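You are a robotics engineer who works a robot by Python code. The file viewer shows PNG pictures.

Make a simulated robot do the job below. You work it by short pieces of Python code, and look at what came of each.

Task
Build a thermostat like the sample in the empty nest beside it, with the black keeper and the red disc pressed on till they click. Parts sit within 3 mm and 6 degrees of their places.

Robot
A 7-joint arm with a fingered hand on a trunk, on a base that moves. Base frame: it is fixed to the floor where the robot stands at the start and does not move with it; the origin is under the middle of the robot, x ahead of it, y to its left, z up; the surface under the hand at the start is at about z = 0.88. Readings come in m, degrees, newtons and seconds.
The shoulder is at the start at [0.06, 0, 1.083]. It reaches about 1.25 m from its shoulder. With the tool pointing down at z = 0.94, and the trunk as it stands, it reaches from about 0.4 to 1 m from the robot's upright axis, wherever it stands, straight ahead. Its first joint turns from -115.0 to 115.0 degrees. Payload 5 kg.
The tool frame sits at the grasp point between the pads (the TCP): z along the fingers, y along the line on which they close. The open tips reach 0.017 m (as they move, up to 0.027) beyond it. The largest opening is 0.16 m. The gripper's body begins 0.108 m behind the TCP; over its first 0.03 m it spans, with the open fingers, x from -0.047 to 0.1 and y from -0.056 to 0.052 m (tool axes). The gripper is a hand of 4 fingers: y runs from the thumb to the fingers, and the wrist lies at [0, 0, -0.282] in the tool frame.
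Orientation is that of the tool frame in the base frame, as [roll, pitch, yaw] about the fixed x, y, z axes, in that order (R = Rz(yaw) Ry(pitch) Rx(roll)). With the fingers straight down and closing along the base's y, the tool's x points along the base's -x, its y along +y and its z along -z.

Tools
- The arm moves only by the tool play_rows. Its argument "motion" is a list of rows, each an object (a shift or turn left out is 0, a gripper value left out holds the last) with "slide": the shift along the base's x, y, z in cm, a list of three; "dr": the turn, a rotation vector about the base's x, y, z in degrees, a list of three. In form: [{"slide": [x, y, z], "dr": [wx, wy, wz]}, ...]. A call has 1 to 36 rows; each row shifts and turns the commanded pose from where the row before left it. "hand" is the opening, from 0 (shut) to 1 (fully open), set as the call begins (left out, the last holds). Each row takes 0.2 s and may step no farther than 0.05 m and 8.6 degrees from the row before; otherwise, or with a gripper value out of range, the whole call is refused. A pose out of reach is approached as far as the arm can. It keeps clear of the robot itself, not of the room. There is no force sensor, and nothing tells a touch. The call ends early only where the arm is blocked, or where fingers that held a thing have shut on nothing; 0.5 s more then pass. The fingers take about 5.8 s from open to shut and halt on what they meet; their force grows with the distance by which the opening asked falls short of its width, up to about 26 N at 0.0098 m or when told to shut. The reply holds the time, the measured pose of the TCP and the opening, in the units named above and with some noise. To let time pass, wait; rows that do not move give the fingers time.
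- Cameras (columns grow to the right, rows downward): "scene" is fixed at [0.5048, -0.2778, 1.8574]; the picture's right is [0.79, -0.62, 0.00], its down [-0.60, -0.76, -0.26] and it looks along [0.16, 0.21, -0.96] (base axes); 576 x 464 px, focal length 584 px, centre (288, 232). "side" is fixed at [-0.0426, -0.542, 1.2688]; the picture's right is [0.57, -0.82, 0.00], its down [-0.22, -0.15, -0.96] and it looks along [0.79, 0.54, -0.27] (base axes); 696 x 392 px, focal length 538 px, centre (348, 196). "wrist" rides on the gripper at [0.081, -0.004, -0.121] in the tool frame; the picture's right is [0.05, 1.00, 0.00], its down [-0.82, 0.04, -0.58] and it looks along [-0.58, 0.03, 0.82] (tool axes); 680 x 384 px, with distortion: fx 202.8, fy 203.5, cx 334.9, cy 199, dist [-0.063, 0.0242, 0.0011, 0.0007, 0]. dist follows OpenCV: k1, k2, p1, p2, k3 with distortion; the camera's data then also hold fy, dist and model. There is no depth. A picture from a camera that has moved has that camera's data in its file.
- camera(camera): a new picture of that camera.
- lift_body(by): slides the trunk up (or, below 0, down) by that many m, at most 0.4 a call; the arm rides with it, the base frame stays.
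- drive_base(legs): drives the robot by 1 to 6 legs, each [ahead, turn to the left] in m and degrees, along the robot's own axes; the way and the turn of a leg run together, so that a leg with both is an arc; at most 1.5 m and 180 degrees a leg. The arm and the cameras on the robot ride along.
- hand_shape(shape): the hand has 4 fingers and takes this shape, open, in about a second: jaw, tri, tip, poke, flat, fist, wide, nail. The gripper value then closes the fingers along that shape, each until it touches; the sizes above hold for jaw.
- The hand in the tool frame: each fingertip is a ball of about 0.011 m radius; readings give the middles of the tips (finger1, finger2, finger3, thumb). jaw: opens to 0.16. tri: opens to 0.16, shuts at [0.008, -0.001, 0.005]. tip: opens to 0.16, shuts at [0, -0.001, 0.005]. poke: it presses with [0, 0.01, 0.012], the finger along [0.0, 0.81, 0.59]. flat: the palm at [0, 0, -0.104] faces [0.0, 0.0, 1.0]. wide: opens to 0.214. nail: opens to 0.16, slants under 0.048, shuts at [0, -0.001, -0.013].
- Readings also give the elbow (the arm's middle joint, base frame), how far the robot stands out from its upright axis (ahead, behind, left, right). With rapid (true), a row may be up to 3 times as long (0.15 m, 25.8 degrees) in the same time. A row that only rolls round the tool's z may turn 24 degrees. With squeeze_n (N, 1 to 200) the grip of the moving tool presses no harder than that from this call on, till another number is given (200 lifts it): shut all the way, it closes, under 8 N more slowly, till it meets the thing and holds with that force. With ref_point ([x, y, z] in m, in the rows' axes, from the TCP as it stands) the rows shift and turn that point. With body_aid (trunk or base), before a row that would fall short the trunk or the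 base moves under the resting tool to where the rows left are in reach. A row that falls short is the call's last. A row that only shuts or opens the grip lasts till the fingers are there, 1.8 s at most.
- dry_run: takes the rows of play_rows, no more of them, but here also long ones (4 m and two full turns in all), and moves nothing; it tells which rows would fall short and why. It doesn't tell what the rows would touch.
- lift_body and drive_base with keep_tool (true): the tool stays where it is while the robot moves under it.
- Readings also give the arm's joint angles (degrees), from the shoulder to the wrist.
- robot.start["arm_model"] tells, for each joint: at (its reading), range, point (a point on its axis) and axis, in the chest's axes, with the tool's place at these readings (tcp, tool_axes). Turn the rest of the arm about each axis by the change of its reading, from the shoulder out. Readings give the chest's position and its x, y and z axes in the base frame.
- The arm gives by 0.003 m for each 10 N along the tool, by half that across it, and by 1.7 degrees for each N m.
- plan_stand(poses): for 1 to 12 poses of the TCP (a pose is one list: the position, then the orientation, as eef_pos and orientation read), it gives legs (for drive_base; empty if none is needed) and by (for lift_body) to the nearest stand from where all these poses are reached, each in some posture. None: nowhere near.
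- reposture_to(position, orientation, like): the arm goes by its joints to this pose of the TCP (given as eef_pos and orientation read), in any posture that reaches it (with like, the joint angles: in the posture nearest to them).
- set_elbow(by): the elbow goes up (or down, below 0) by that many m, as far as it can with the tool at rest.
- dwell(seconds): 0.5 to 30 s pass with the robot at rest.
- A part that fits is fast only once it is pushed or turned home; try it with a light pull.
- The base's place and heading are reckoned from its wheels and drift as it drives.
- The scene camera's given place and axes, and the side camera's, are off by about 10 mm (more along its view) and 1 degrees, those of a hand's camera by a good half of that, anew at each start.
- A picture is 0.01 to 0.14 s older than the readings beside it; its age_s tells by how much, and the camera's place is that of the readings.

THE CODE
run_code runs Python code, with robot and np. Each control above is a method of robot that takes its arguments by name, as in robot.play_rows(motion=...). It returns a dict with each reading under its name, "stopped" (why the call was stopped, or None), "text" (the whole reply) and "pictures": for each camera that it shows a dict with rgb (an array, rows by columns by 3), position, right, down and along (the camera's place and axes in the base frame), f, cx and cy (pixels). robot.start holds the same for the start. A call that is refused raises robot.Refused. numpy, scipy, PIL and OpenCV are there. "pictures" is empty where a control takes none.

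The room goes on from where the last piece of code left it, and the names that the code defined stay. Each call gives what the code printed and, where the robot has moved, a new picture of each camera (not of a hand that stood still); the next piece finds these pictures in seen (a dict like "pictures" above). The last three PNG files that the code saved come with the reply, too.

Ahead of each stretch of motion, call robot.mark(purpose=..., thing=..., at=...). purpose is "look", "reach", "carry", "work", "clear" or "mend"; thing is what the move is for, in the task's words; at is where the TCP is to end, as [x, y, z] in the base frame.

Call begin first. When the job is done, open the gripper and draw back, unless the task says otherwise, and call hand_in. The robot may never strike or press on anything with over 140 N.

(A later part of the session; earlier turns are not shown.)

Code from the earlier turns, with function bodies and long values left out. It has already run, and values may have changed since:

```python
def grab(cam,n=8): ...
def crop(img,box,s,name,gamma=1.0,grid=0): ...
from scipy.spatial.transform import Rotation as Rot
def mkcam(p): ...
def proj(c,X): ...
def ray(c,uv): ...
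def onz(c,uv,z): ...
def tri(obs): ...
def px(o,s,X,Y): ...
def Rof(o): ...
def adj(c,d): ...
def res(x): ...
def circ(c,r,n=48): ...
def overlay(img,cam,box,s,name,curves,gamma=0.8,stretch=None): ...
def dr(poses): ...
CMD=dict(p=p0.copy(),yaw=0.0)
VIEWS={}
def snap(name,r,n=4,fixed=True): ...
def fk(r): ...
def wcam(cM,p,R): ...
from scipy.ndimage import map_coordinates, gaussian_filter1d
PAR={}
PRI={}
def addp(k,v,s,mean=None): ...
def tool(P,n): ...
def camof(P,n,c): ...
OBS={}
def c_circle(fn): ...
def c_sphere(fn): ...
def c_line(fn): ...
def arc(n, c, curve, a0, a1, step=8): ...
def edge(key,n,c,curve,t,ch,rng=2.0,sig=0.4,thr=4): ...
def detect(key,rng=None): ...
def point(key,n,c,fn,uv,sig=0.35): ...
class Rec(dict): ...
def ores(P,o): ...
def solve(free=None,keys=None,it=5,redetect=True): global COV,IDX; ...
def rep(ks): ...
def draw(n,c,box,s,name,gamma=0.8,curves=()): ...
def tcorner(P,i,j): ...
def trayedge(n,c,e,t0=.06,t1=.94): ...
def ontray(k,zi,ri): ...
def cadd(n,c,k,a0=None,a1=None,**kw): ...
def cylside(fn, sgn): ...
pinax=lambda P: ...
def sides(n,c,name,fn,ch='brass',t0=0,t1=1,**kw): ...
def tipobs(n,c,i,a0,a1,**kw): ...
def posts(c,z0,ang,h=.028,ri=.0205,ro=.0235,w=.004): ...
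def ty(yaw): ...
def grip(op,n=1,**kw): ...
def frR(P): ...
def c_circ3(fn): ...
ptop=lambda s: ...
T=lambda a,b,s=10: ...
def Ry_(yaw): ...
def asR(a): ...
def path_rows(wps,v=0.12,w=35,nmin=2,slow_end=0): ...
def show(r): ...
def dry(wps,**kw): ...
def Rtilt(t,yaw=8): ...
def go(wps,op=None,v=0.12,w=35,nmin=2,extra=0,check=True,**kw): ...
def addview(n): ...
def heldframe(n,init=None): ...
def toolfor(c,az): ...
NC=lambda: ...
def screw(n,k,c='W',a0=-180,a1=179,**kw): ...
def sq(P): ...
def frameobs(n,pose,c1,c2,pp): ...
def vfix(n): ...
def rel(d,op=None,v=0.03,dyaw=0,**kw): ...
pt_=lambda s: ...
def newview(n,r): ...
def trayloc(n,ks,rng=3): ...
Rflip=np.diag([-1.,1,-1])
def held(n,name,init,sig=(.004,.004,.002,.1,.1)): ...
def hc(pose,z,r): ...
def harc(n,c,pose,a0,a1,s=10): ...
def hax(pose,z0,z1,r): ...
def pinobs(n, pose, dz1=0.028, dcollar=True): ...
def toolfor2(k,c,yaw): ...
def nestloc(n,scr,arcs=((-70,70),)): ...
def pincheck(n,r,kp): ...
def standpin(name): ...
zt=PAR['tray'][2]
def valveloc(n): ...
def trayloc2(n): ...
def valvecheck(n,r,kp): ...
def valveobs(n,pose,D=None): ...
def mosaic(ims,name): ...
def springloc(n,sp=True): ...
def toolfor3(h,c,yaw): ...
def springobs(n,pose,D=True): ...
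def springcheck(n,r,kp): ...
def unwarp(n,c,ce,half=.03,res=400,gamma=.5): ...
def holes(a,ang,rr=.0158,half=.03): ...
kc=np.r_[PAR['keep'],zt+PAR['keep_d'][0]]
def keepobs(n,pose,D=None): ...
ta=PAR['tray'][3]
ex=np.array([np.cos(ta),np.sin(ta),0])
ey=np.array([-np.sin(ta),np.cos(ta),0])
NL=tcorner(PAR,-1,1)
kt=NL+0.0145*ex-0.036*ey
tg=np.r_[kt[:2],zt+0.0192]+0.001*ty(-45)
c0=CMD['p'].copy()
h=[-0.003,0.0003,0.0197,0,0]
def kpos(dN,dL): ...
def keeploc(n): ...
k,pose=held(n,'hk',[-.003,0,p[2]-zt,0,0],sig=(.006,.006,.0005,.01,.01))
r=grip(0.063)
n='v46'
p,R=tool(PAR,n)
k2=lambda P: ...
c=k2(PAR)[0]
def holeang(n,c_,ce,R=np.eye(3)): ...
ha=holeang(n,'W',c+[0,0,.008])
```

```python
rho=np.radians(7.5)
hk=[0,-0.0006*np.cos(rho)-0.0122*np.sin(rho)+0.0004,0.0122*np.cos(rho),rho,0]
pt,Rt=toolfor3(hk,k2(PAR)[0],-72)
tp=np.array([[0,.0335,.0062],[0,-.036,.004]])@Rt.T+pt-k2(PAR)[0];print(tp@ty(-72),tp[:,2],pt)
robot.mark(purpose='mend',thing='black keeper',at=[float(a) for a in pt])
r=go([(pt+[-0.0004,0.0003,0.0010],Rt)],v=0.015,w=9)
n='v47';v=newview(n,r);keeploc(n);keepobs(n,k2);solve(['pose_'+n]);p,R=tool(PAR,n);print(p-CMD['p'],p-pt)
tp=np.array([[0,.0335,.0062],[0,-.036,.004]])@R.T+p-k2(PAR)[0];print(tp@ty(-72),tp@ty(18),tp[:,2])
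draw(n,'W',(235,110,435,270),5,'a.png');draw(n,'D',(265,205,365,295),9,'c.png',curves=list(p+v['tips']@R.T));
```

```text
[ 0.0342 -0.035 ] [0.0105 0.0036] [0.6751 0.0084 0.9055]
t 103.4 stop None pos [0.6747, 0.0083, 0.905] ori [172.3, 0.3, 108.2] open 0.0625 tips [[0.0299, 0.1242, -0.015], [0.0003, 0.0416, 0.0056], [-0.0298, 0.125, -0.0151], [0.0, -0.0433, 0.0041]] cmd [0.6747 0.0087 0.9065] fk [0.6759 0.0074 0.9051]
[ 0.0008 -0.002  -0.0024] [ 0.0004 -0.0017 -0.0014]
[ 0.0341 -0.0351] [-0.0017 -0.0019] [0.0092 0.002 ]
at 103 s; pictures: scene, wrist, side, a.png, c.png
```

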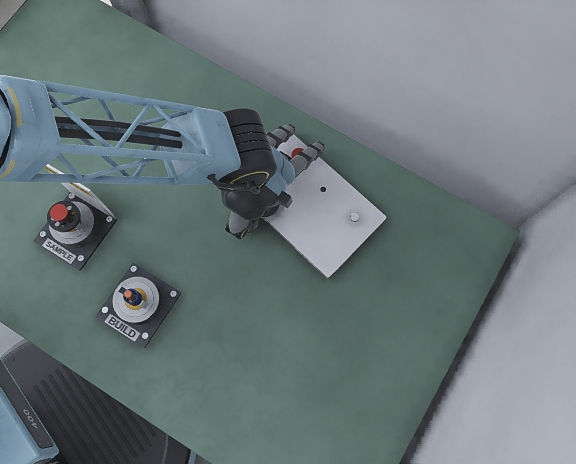

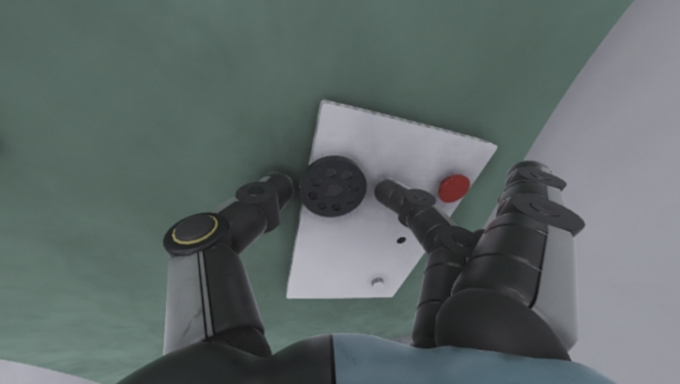

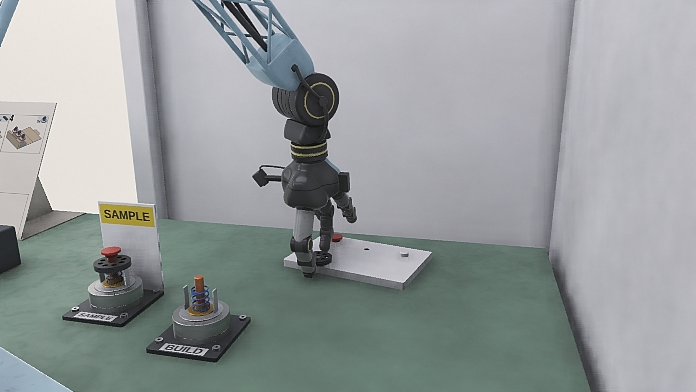

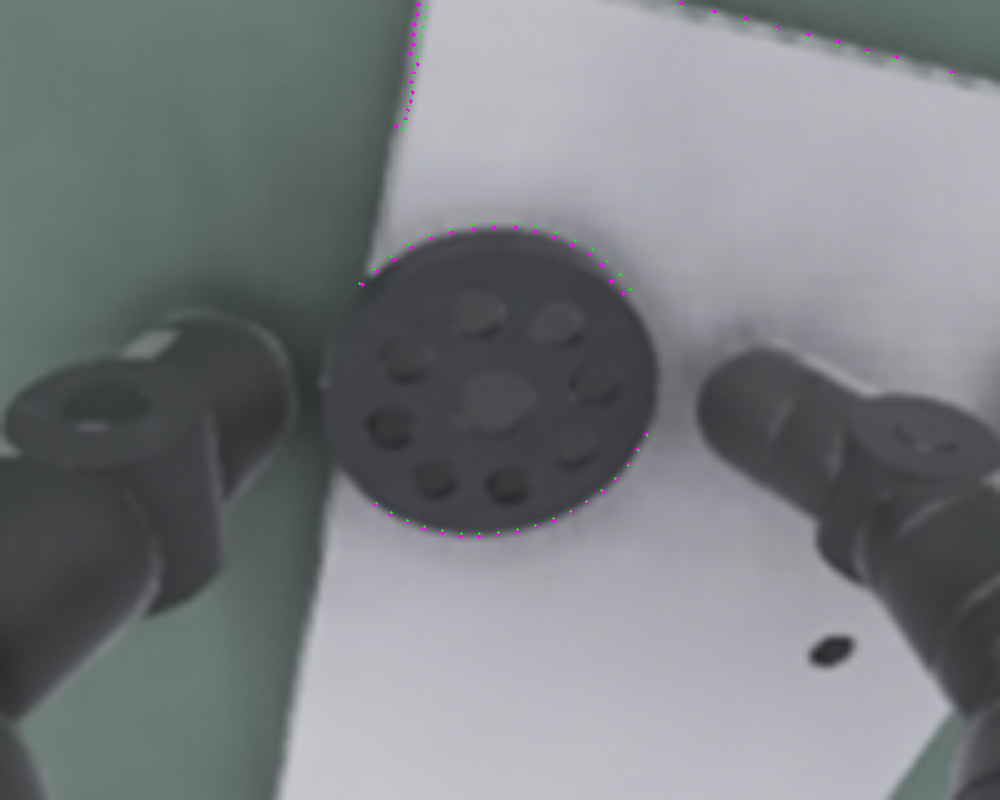

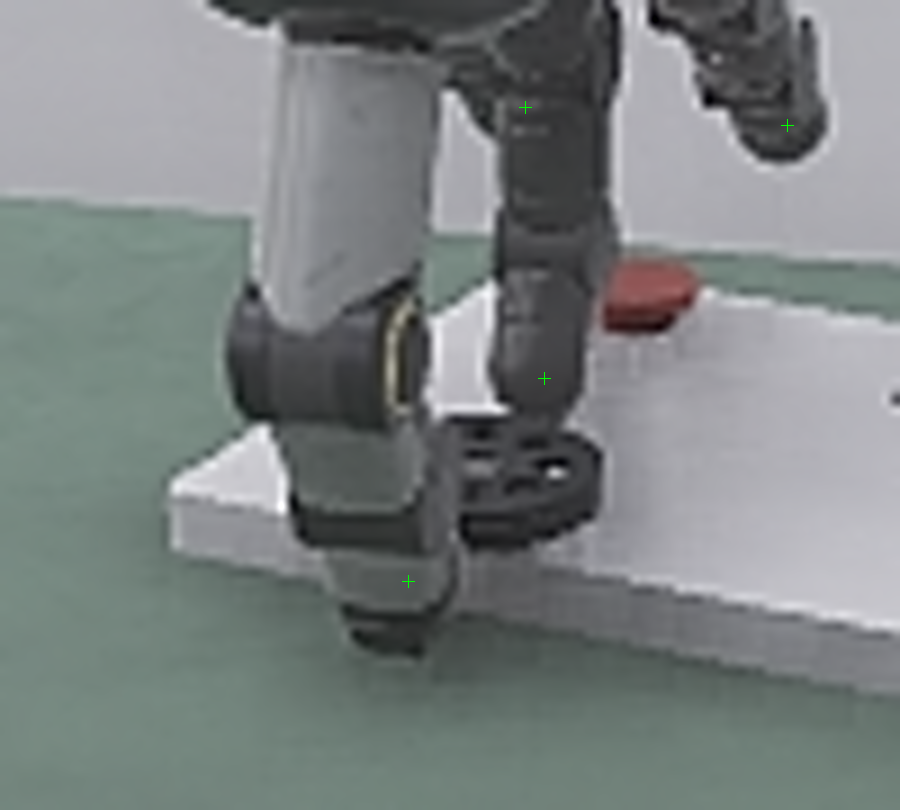

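```python
def keeploc(n,kp=False):
    for e in 'NL': OBS.pop(n+'Wtray'+e,None)
    trayedge(n,'W','R',.05,.5);cadd(n,'W','redT',rng=3);cadd(n,'W','redB',rng=3,sig=.8)
    if kp: keepobs(n,k2)
    solve(['pose_'+n],it=6)
keeploc(n,True);p,R=tool(PAR,n);print(p-CMD['p'],p-pt)
tp=np.array([[0,.0335,.0062],[0,-.036,.004]])@R.T+p-k2(PAR)[0];print(tp@ty(-72),tp@ty(18),tp[:,2])
d=-(tp@ty(18)).mean()*ty(18)*1000*0.8; d[2]=np.clip(10.0-tp[0,2]*1000,-0.5,0.5);print(d)
r=rel(d,op=0.0,squeeze_n=3,extra=3)
n='v48';v=newview(n,r);keeploc(n);p,R=tool(PAR,n);e=R.T@(k2(PAR)[0]-p);print(p-CMD['p'],'keeper base in tool',e)
k,pose=held(n,'hk',np.r_[e,rho,0],sig=(.003,.003,.001,.03,.03));keepobs(n,pose,[(10,85),(100,150)]);solve([k],it=7);rep([k]);print(pose(PAR)[0]-k2(PAR)[0],pose(PAR)[1][:,2])
a=draw(n,'W',(275,135,395,235),5,'a.png')
if 0.04<r['opening']<0.052:
    robot.mark(purpose='carry',thing='black keeper',at=[0.404,0.001,0.958])
    r=rel([0,0,6],v=0.03)
    n='v49';v=newview(n,r);keeploc(n)
    k,pose=held(n,'hk',PAR[k],sig=(.003,.003,.003,.05,.05));keepobs(n,pose,[(10,85),(100,150)]);solve([k],it=7);rep([k]);print(pose(PAR)[0]-k2(PAR)[0],pose(PAR)[1][:,2])
    b=draw(n,'W',(275,135,395,235),5,'a.png');mosaic([a,b],'a.png')
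draw(n,'D',(265,205,365,295),9,'c.png');
```

```text
[ 0.0003 -0.0008 -0.0013] [-0.0001 -0.0005 -0.0003]
[ 0.034  -0.0352] [-0.0004 -0.0006] [0.0103 0.0032]
[-0.1316  0.4049 -0.2965]
t 105.7 stop None pos [0.6736, 0.0091, 0.9058] ori [172.1, 0.3, 108.0] open 0.0492 tips [[0.03, 0.1133, -0.0056], [-0.0005, 0.0381, 0.0056], [-0.0303, 0.1104, -0.004], [-0.0005, -0.0332, 0.0047]] cmd [0.6746 0.0091 0.9062] fk [0.6748 0.0083 0.9054]
[-0.0003 -0.001  -0.0004] keeper base in tool [ 0.0001 -0.001   0.0125]
hk_v48 [  0.17   2.29  12.44 145.     0.97] +- [ 0.2   0.13  0.31  9.71 10.96]
[0.0031 0.0011 0.0005] [0.0062 0.0069 1.    ]
t 106.8 stop None pos [0.6748, 0.0083, 0.9126] ori [172.4, 0.3, 108.1] open 0.0446 tips [[0.0303, 0.1109, -0.0037], [0.0, 0.033, 0.0056], [-0.0303, 0.1104, -0.004], [0.0, -0.0321, 0.0035]] cmd [0.6746 0.0091 0.9122] fk [0.676  0.009  0.9105]
hk_v49 [ -0.79   2.84  15.34 243.72  -6.01] +- [ 0.21  0.12  0.33  8.79 11.55]
[0.0052 0.0012 0.0028] [0.1026 0.0448 0.9937]
at 107 s; pictures: scene, wrist, side, a.png, c.png
```

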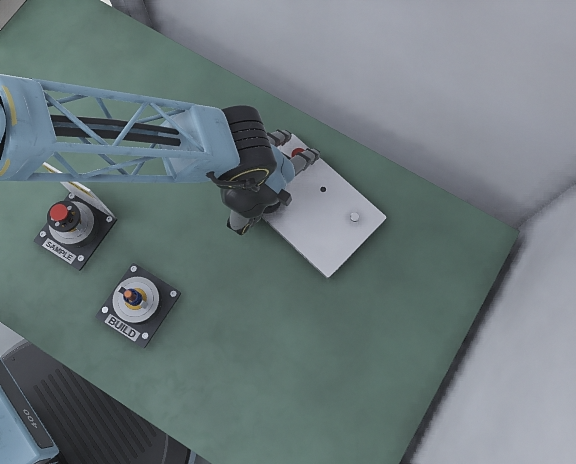

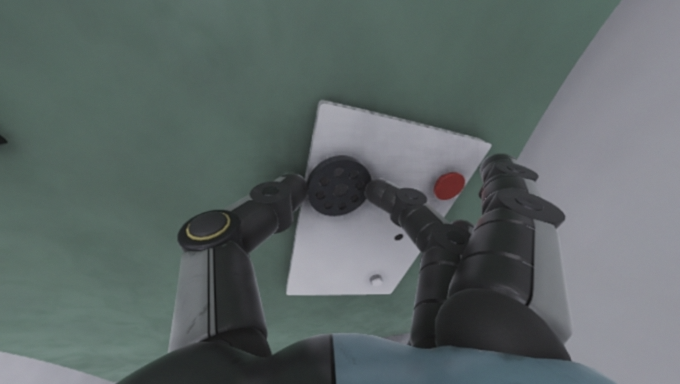

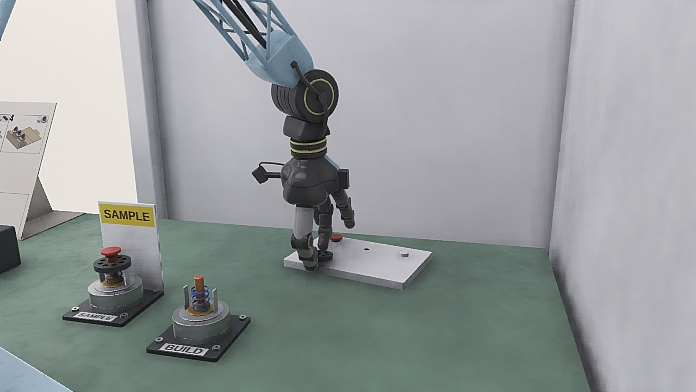

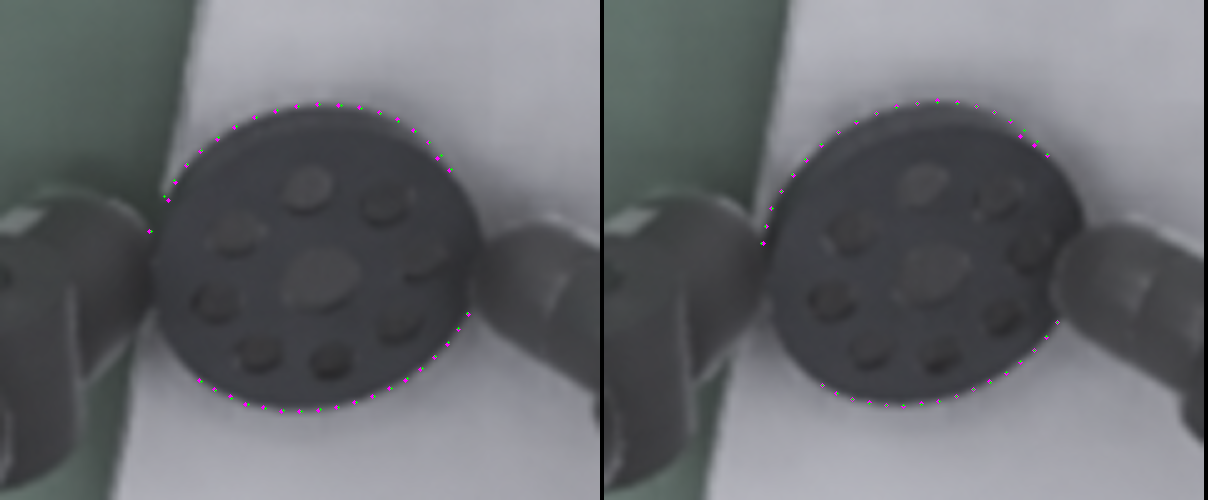

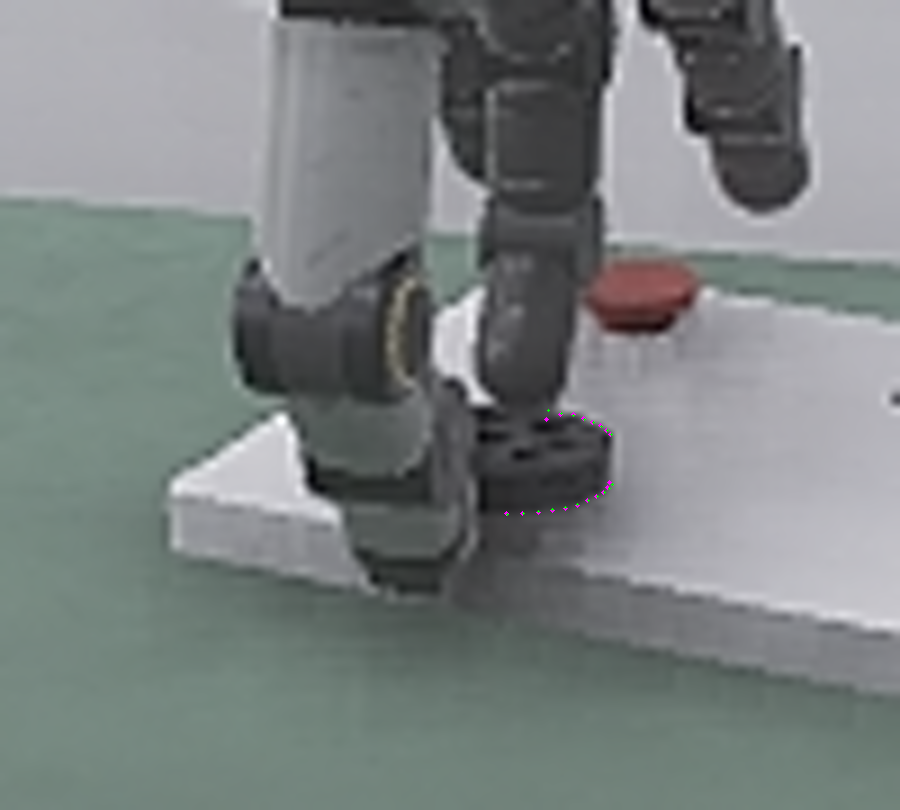

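```python
c,Rp=pose(PAR);dN=(c-NL)@ex;print(dN)
mv=-ty(-72)*(dN+0.0145)/(ty(-72)@ex)
c0=CMD['p'].copy()
robot.mark(purpose='mend',thing='black keeper',at=[float(a) for a in c0+mv+[0,0,-.0045]])
r=go([(c0+mv*0.25+[0,0,-0.0042],CMD['R']),(c0+mv+[0,0,-0.0045],CMD['R'])],v=0.025,squeeze_n=2)
n='v50';v=newview(n,r);keeploc(n);p,R=tool(PAR,n);print(p-CMD['p'])
k,pose=held(n,'hk',[-.0005,0.001,.0135,.16,0],sig=(.004,.004,.003,.05,.05))
for i in range(2): keepobs(n,pose,[(40,85),(100,150)]);solve([k],it=6)
rep([k]);c,Rp=pose(PAR);print(c,(c-NL)@ex,c[2]-zt,Rp[:,2])
draw(n,'W',(235,110,435,270),5,'a.png');draw(n,'D',(255,205,355,295),9,'c.png');
```

```text
0.025844706364527244
t 109.4 stop None pos [0.6374, -0.0039, 0.9107] ori [171.4, 0.4, 108.1] open 0.0457 tips [[0.0305, 0.116, -0.0075], [-0.001, 0.0397, 0.0055], [-0.0305, 0.1148, -0.0077], [0.0004, -0.0303, 0.0044]] cmd [ 0.6355 -0.0036  0.9077] fk [ 0.6388 -0.0044  0.9095]
[ 0.0031 -0.0009  0.0031]
hk_v50 [ -0.38   9.68  18.53 190.85  16.24] +- [ 0.24  0.24  0.4  14.24 13.19]
[ 0.6506 -0.0011  0.8939] -0.004824653708412632 0.000663231848851531 [0.0409 0.0024 0.9992]
at 110 s; pictures: scene, wrist, side, a.png, c.png
```

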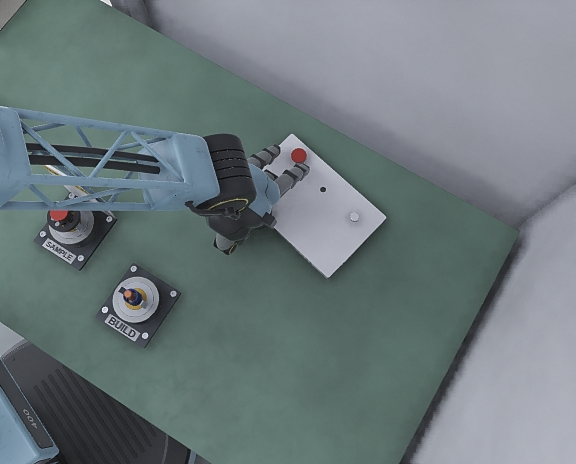

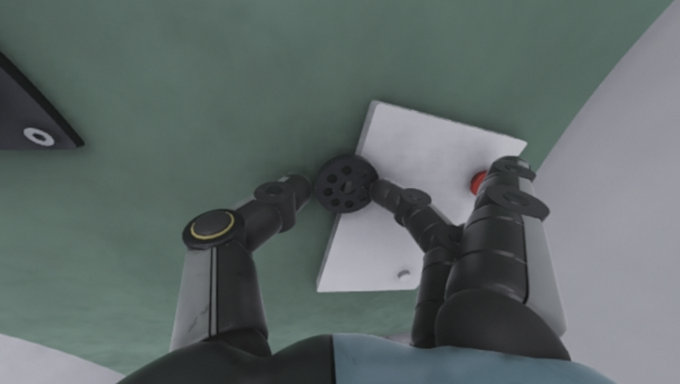

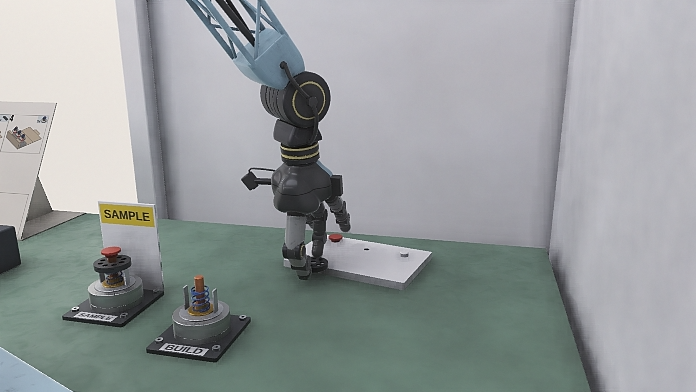

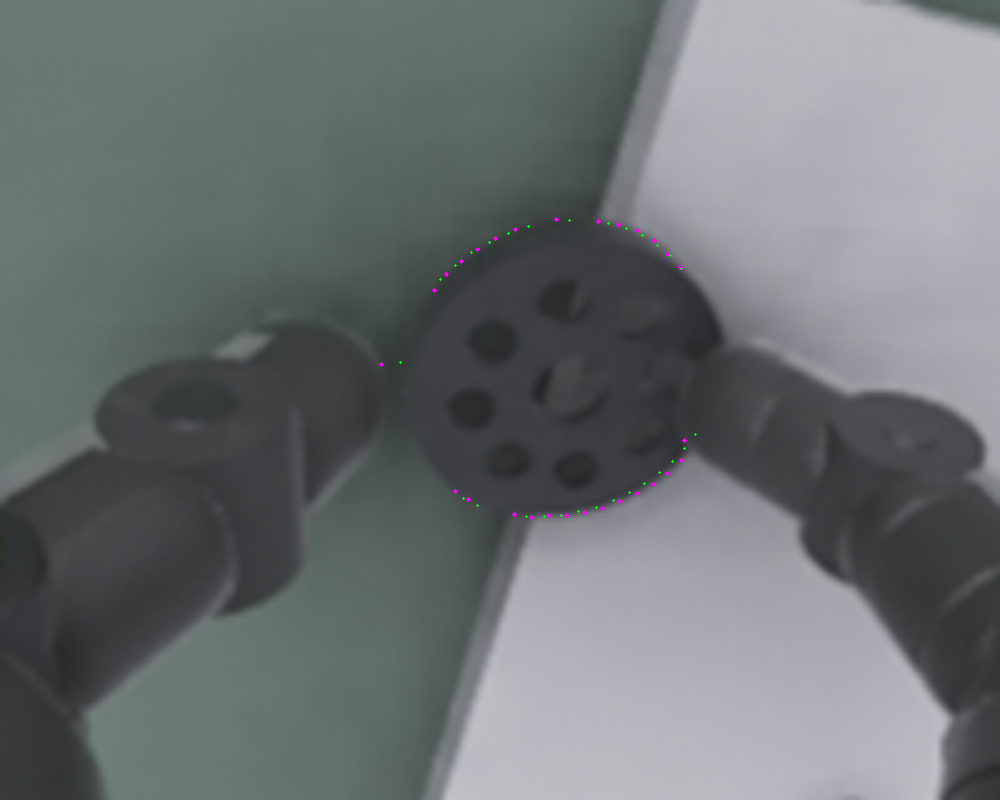

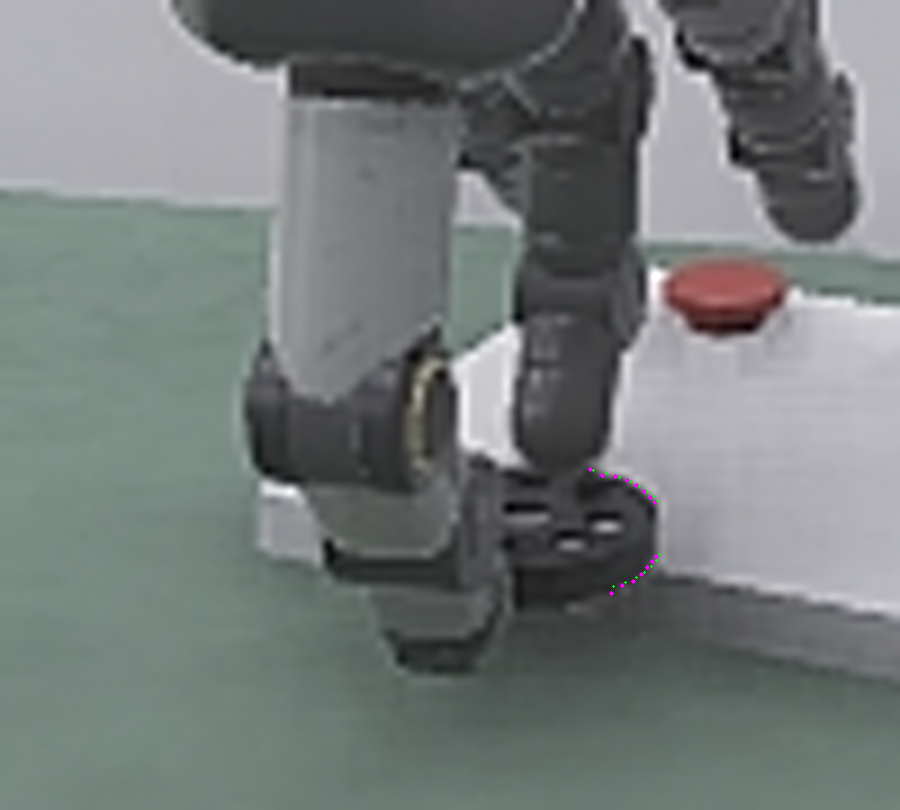

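```python
r=rel(-ty(-72)*5+[0,0,2.2],v=0.012)
n='v51';v=newview(n,r)
def keeploc(n):
    trayedge(n,'W','R',.05,.5);trayedge(n,'W','L',.05,.6);trayedge(n,'W','N',.05,.5);trayedge(n,'W','N',.9,.98)
    solve(['pose_'+n],it=6)
keeploc(n);p,R=tool(PAR,n);print(p-CMD['p'])
def keepsearch(n,h0,D,sig=(.004,.004,.003,.1,.05),span=.008):
    k,pose=held(n,'hk',h0,sig=sig);best=(-1e9,None);im=VIEWS[n]['W']['rgb'].mean(2);cam=camof(PAR,n,'W')
    for dx in np.arange(-span,span,.001):
        for dy in np.arange(-span,span,.001):
            PAR[k][:2]=np.array(h0[:2])+[dx,dy];s=0
            for z,a in((.008,(120,240)),(.0003,(-70,70))):
                t=harc(n,'W',pose,*a)
                for r_,sg_ in((.0275,1),(.0245,-1)):
                    q=proj(cam,hc(pose,z,r_)(PAR,t,cam)[0]);s+=sg_*np.sqrt(map_coordinates(im,[q[:,1]-.5,q[:,0]-.5],order=1)).sum()
            if s>best[0]: best=(s,PAR[k].copy())
    PAR[k][:]=best[1];PRI[k][0][:]=best[1]
    for i in range(2): keepobs(n,pose,D);solve([k],it=6)
    rep([k]);return k,pose
k,pose=keepsearch(n,PAR[k],[(40,85),(100,150)])
c,Rp=pose(PAR);print(c,(c-NL)@ex,c[2]-zt,Rp[:,2])
draw(n,'W',(235,110,435,270),4,'a.png');draw(n,'D',(265,225,355,295),8,'c.png');
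```

```text
t 113.7 stop None pos [0.6322, -0.0042, 0.9112] ori [171.8, 0.4, 108.0] open 0.0439 tips [[0.0302, 0.1162, -0.0081], [0.0005, 0.0369, 0.0058], [-0.0305, 0.1148, -0.0077], [0.0004, -0.0303, 0.0044]] cmd [ 0.6308 -0.0052  0.9099] fk [ 0.6339 -0.005   0.9103]
[ 0.0028 -0.0002  0.001 ]
hk_v51 [ -0.48   7.83  18.52 160.16  -3.91] +- [ 0.28  0.17  0.45 12.99 15.21]
[ 0.6437 -0.0027  0.8937] -0.011883933944850688 0.00045783324926418345 [0.0132 0.0142 0.9998]
at 115 s; pictures: scene, wrist, side, a.png, c.png
```

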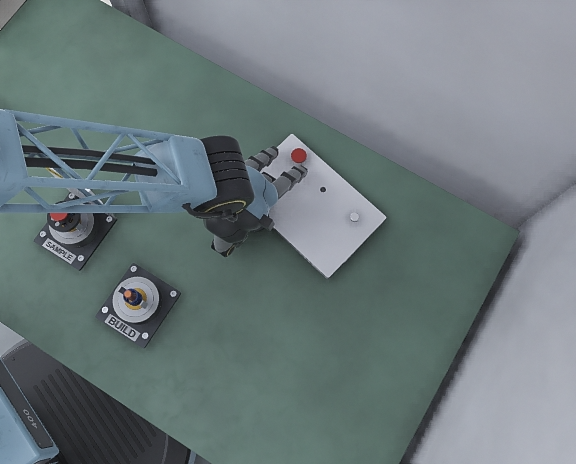

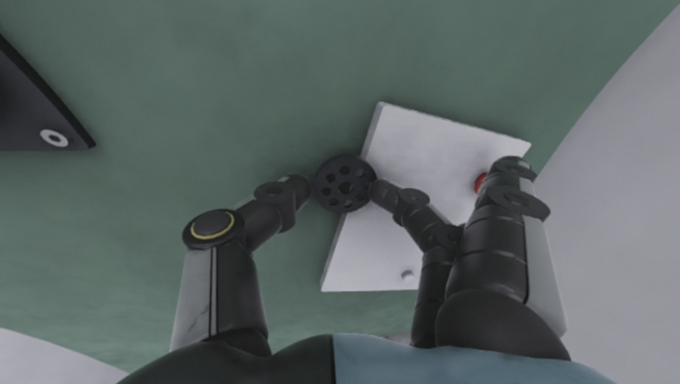

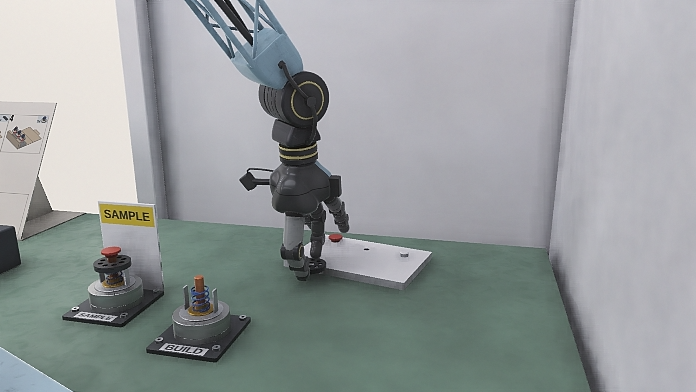

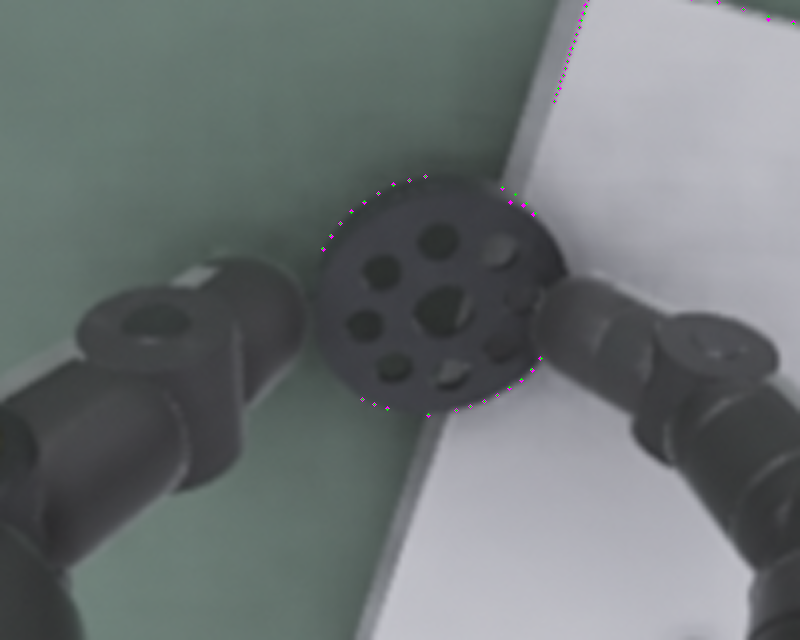

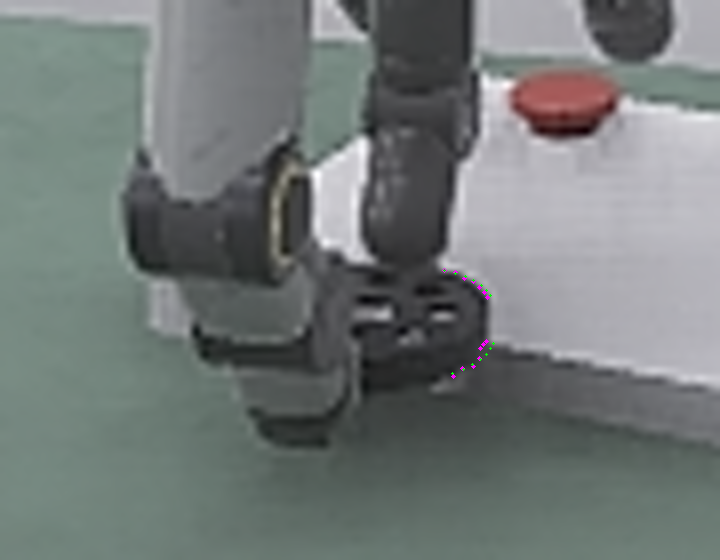

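```python
r=rel([0,0,10],op=0.051,v=0.01)
n='v52';v=newview(n,r);keeploc(n);p,R=tool(PAR,n);print(p-CMD['p'])
addp('k3',[*(c[:2]-0.002*ex[:2]),zt-.004,*(-0.3*ey[:2])],[.005,.005,.003,.08,.08])
k3=lambda P:(P['k3'][:3],Rot.from_rotvec(np.r_[P['k3'][3:],0]).as_matrix())
for i in range(2): keepobs(n,k3,[(30,85),(100,160)]);solve(['k3'],it=6)
rep(['k3']);c,Rp=k3(PAR);print(c,(c-NL)@ex,c[2]-zt,Rp[:,2])
draw(n,'W',(235,110,435,270),5,'a.png');draw(n,'D',(265,225,355,295),9,'c.png');
```

```text
t 119.1 stop None pos [0.6306, -0.0055, 0.9178] ori [172.4, 0.3, 108.0] open 0.0495 tips [[0.03, 0.1229, -0.0131], [-0.0008, 0.0347, 0.0064], [-0.0308, 0.124, -0.015], [0.0008, -0.0384, 0.0035]] cmd [ 0.6308 -0.0052  0.9199] fk [ 0.6319 -0.0047  0.918 ]
[ 0.0008 -0.0005 -0.0016]
k3 [ 641.88   -4.13  888.12   13.02 -327.96] +- [ 0.23  0.21  0.4  19.52 21.53]
[ 0.6419 -0.0041  0.8881] -0.013852960139727694 -0.005149127198297632 [-0.3221 -0.0128  0.9466]
at 119 s; pictures: scene, wrist, side, a.png, c.png
```

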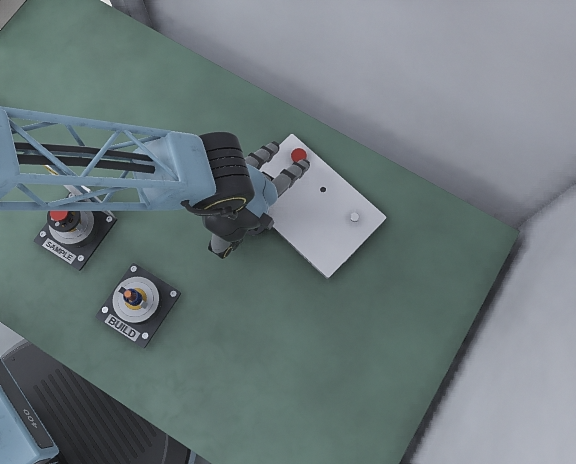

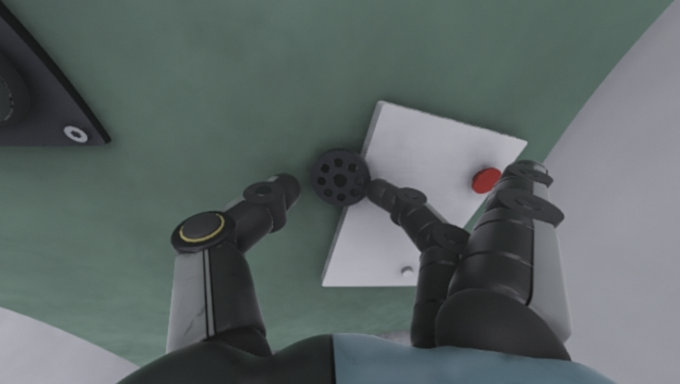

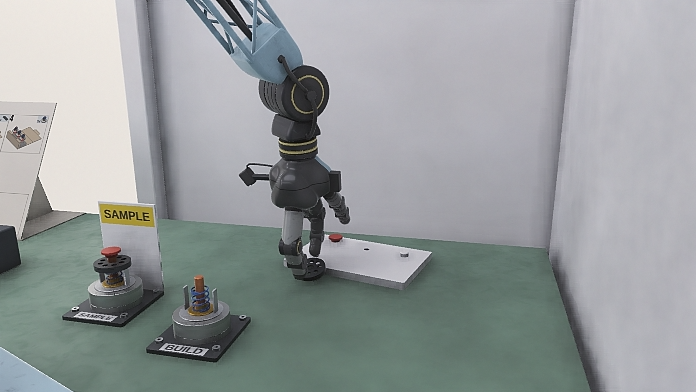

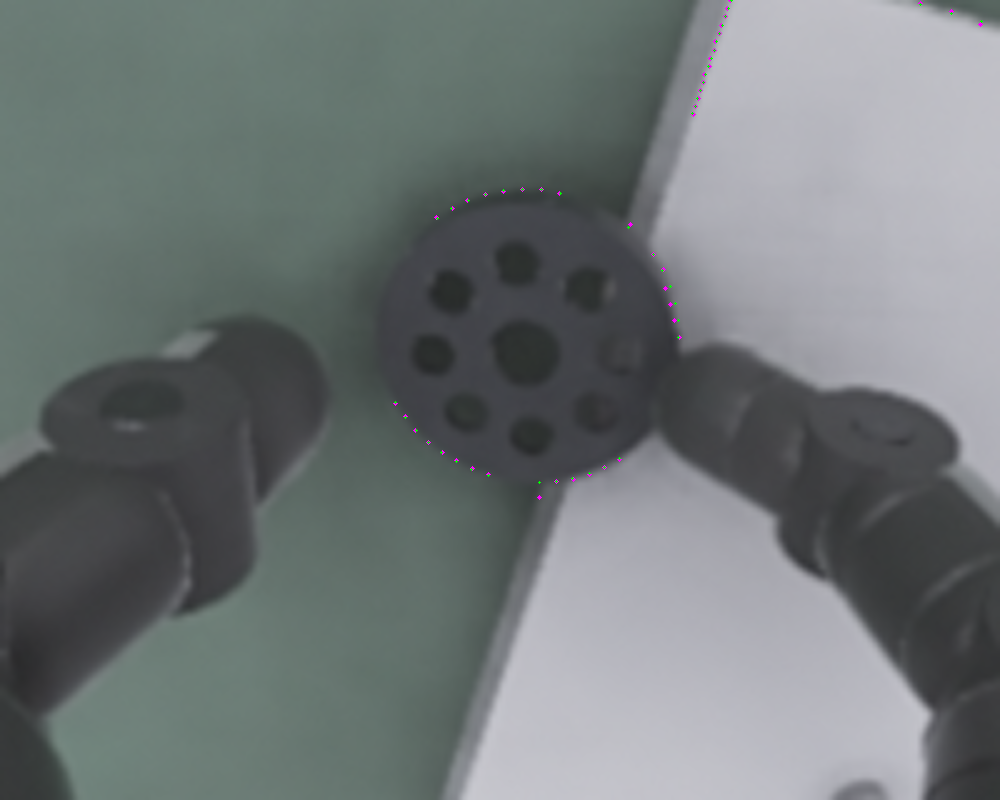

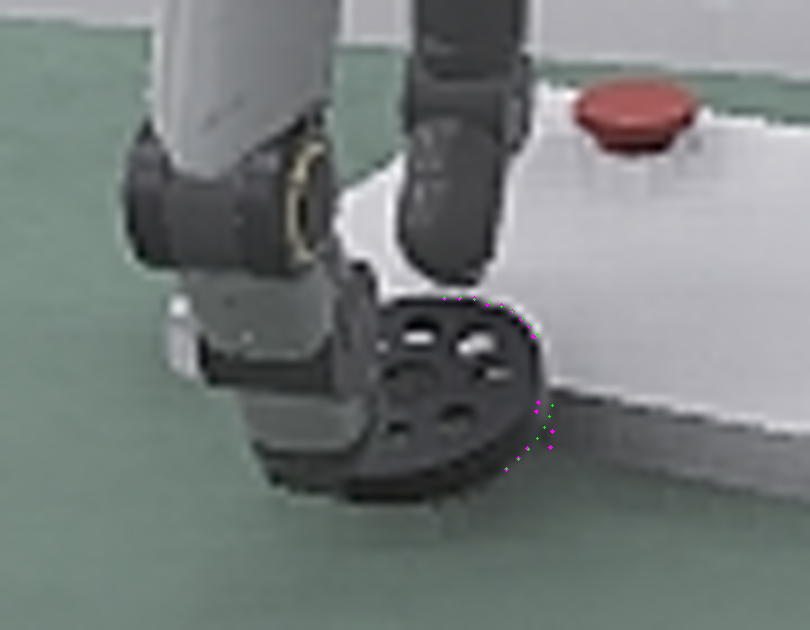

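```python
PRI['k3']=(np.r_[PAR['k3'][:3],-0.315*ey[:2]],np.array([.005,.005,.003,.004,.015]));OBS.pop('v52hkDB');solve(['k3']);rep(['k3'])
c,Rp=k3(PAR);Rg=Rtilt(15,7.7);PIN=np.array([0,-0.0009,0.005])
g=c+0.0070*Rp[:,2];tg=g-Rg@PIN;print(g,tg,holeang(n,'W',c+.008*Rp[:,2],Rp))
robot.mark(purpose='mend',thing='black keeper',at=[float(a) for a in tg])
Ra=Rot.from_matrix(CMD['R']);dR=(Rot.from_matrix(Rg)*Ra.inv()).as_rotvec();Ri=lambda s:(Rot.from_rotvec(dR*s)*Ra).as_matrix()
r=go([(np.r_[tg[:2],0.924],Ri(0.2)),(np.r_[tg[:2],0.919],Ri(0.9)),(tg+[0,0,0.005],Rg)],op=0.064,v=0.03,w=35,extra=1)
n='v53';v=newview(n,r)
def keeploc3(n):
    trayedge(n,'W','R',.05,.5);trayedge(n,'W','N',.03,.25);trayedge(n,'W','F',.35,.9);cadd(n,'W','redT',rng=3)
    solve(['pose_'+n],it=6)
keeploc3(n)
keepobs(n,k3,[(-85,40),(110,250)]);solve(['k3','pose_'+n],it=6);rep(['k3']);c,Rp=k3(PAR);p,R=tool(PAR,n);g=c+0.007*Rp[:,2]
print(p-CMD['p'],'to go',g-R@PIN-p)
draw(n,'W',(155,110,475,300),3,'a.png');draw(n,'D',(265,225,355,295),9,'c.png');
```

```text
k3 [ 641.57   -3.88  888.64   41.   -313.19] +- [ 0.19  0.19  0.34  3.91 12.6 ]
[ 0.6394 -0.0042  0.8953] [ 0.638  -0.0034  0.9001] 26.5
t 122.8 stop None pos [0.6365, -0.0017, 0.9028] ori [179.7, 15.4, -172.3] open 0.0633 tips [[0.03, 0.1229, -0.0131], [-0.0003, 0.0415, 0.0074], [-0.0308, 0.124, -0.015], [0.0002, -0.0434, 0.004]] cmd [ 0.638  -0.0034  0.9051] fk [ 0.6367 -0.0023  0.9034]
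k3 [ 641.46   -3.81  888.72   42.51 -323.29] +- [0.14 0.1  0.14 3.69 6.75]
[-0.0002  0.0016 -0.0015] to go [ 0.     -0.0016 -0.0034]
at 123 s; pictures: scene, wrist, side, a.png, c.png
```

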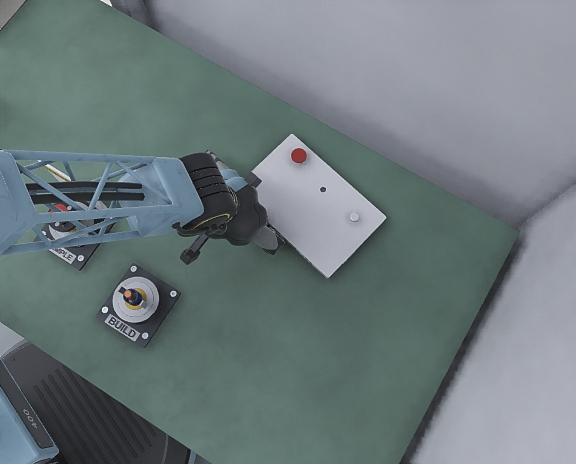

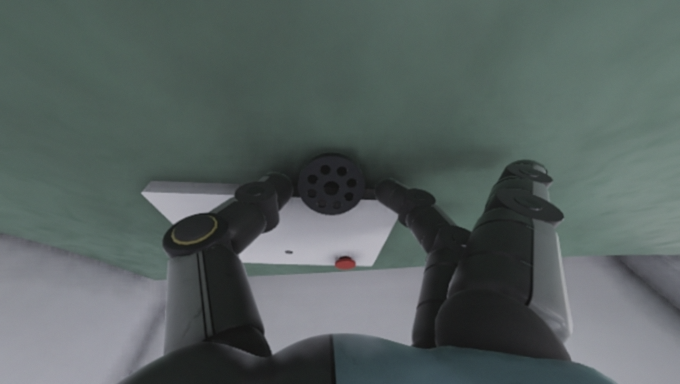

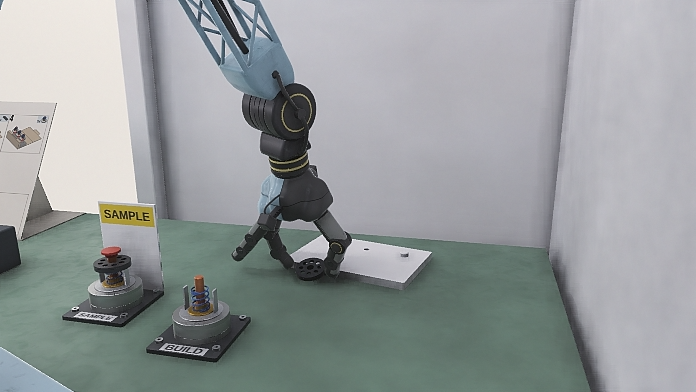

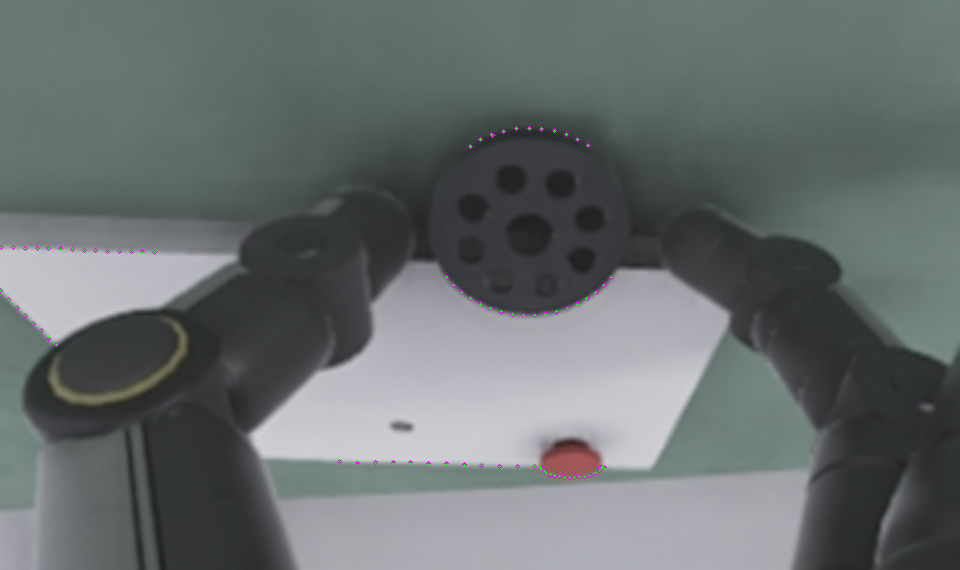

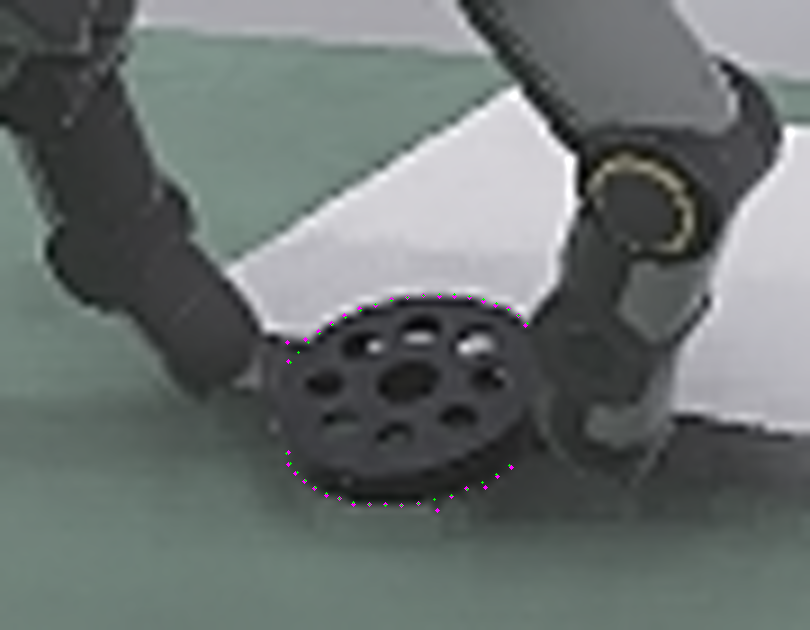

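```python
r=rel([0.2,-0.9,-4.6],v=0.015)
n='v54';v=newview(n,r);keeploc3(n);keepobs(n,k3);solve(['pose_'+n],it=6);p,R=tool(PAR,n);e=g-R@PIN-p;print(p-CMD['p'],'to go',e)
if np.abs(e[:2]).max()<0.0012 and e[2]>-0.0007:
    r=grip(0.0,squeeze_n=3.5)
    n='v55';v=newview(n,r);keeploc3(n);p,R=tool(PAR,n);h0=np.r_[R.T@(c-p),Rot.from_matrix(R.T@Rp@Rot.from_euler('z',7.7,degrees=True).as_matrix()@Rflip).as_rotvec()[:2]];print(h0)
    k,pose=held(n,'hk',h0,sig=(.003,.003,.001,.03,.03));keepobs(n,pose,[(-70,20),(130,240)]);solve([k],it=7);rep([k])
    a=draw(n,'W',(275,135,395,235),5,'a.png',gamma=.6)
    robot.mark(purpose='carry',thing='black keeper',at=[0.404,0.001,0.958])
    r=rel([-4,0,8],v=0.03)
    n='v56';v=newview(n,r);keeploc3(n)
    k,pose=held(n,'hk',PAR[k],sig=(.003,.003,.003,.05,.05));keepobs(n,pose,[(-70,20),(130,240)]);solve([k],it=7);rep([k]);print(pose(PAR)[0]-c,pose(PAR)[1][:,2])
    b=draw(n,'W',(275,135,395,235),5,'a.png',gamma=.6);mosaic([a,b],'a.png')
draw(n,'D',(265,225,355,295),9,'c.png');
```

```text
t 123.6 stop None pos [0.6373, -0.0026, 0.8989] ori [179.7, 15.5, -172.3] open 0.0633 tips [[0.03, 0.1229, -0.0131], [-0.0003, 0.0415, 0.0074], [-0.0308, 0.124, -0.015], [-0.0003, -0.0455, 0.0035]] cmd [ 0.6382 -0.0043  0.9005] fk [ 0.6377 -0.0034  0.9003]
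[ 0.0005  0.0014 -0.0009] to go [-0.0009 -0.0004  0.0005]
t 125.1 stop None pos [0.6379, -0.004, 0.8994] ori [179.8, 15.6, -172.1] open 0.0484 tips [[0.0295, 0.1144, -0.0075], [0.0008, 0.0333, 0.0061], [-0.0301, 0.1172, -0.0079], [0.0, -0.0381, 0.0033]] cmd [ 0.6382 -0.0043  0.9005] fk [ 0.6377 -0.0041  0.9001]
[ 0.0001 -0.0004  0.0115  0.0048 -0.055 ]
hk_v55 [  0.65  -1.32  11.05  -1.02 -60.52] +- [ 0.2   0.14  0.26 12.43  7.81]
t 126.2 stop None pos [0.6346, -0.0024, 0.908] ori [179.7, 15.4, -172.2] open 0.0483 tips [[0.03, 0.1086, -0.002], [-0.0002, 0.0336, 0.0057], [-0.0296, 0.1082, -0.0023], [0.0, -0.0381, 0.0033]] cmd [ 0.6342 -0.0043  0.9085] fk [ 0.6346 -0.0051  0.9087]
hk_v56 [  0.24  -1.28  11.64  -9.55 -77.06] +- [ 0.27  0.18  0.32 16.27  9.  ]
[-0.0036 -0.0003  0.0083] [-0.3341 -0.0615  0.9405]
at 126 s; pictures: scene, wrist, side, a.png, c.png
```

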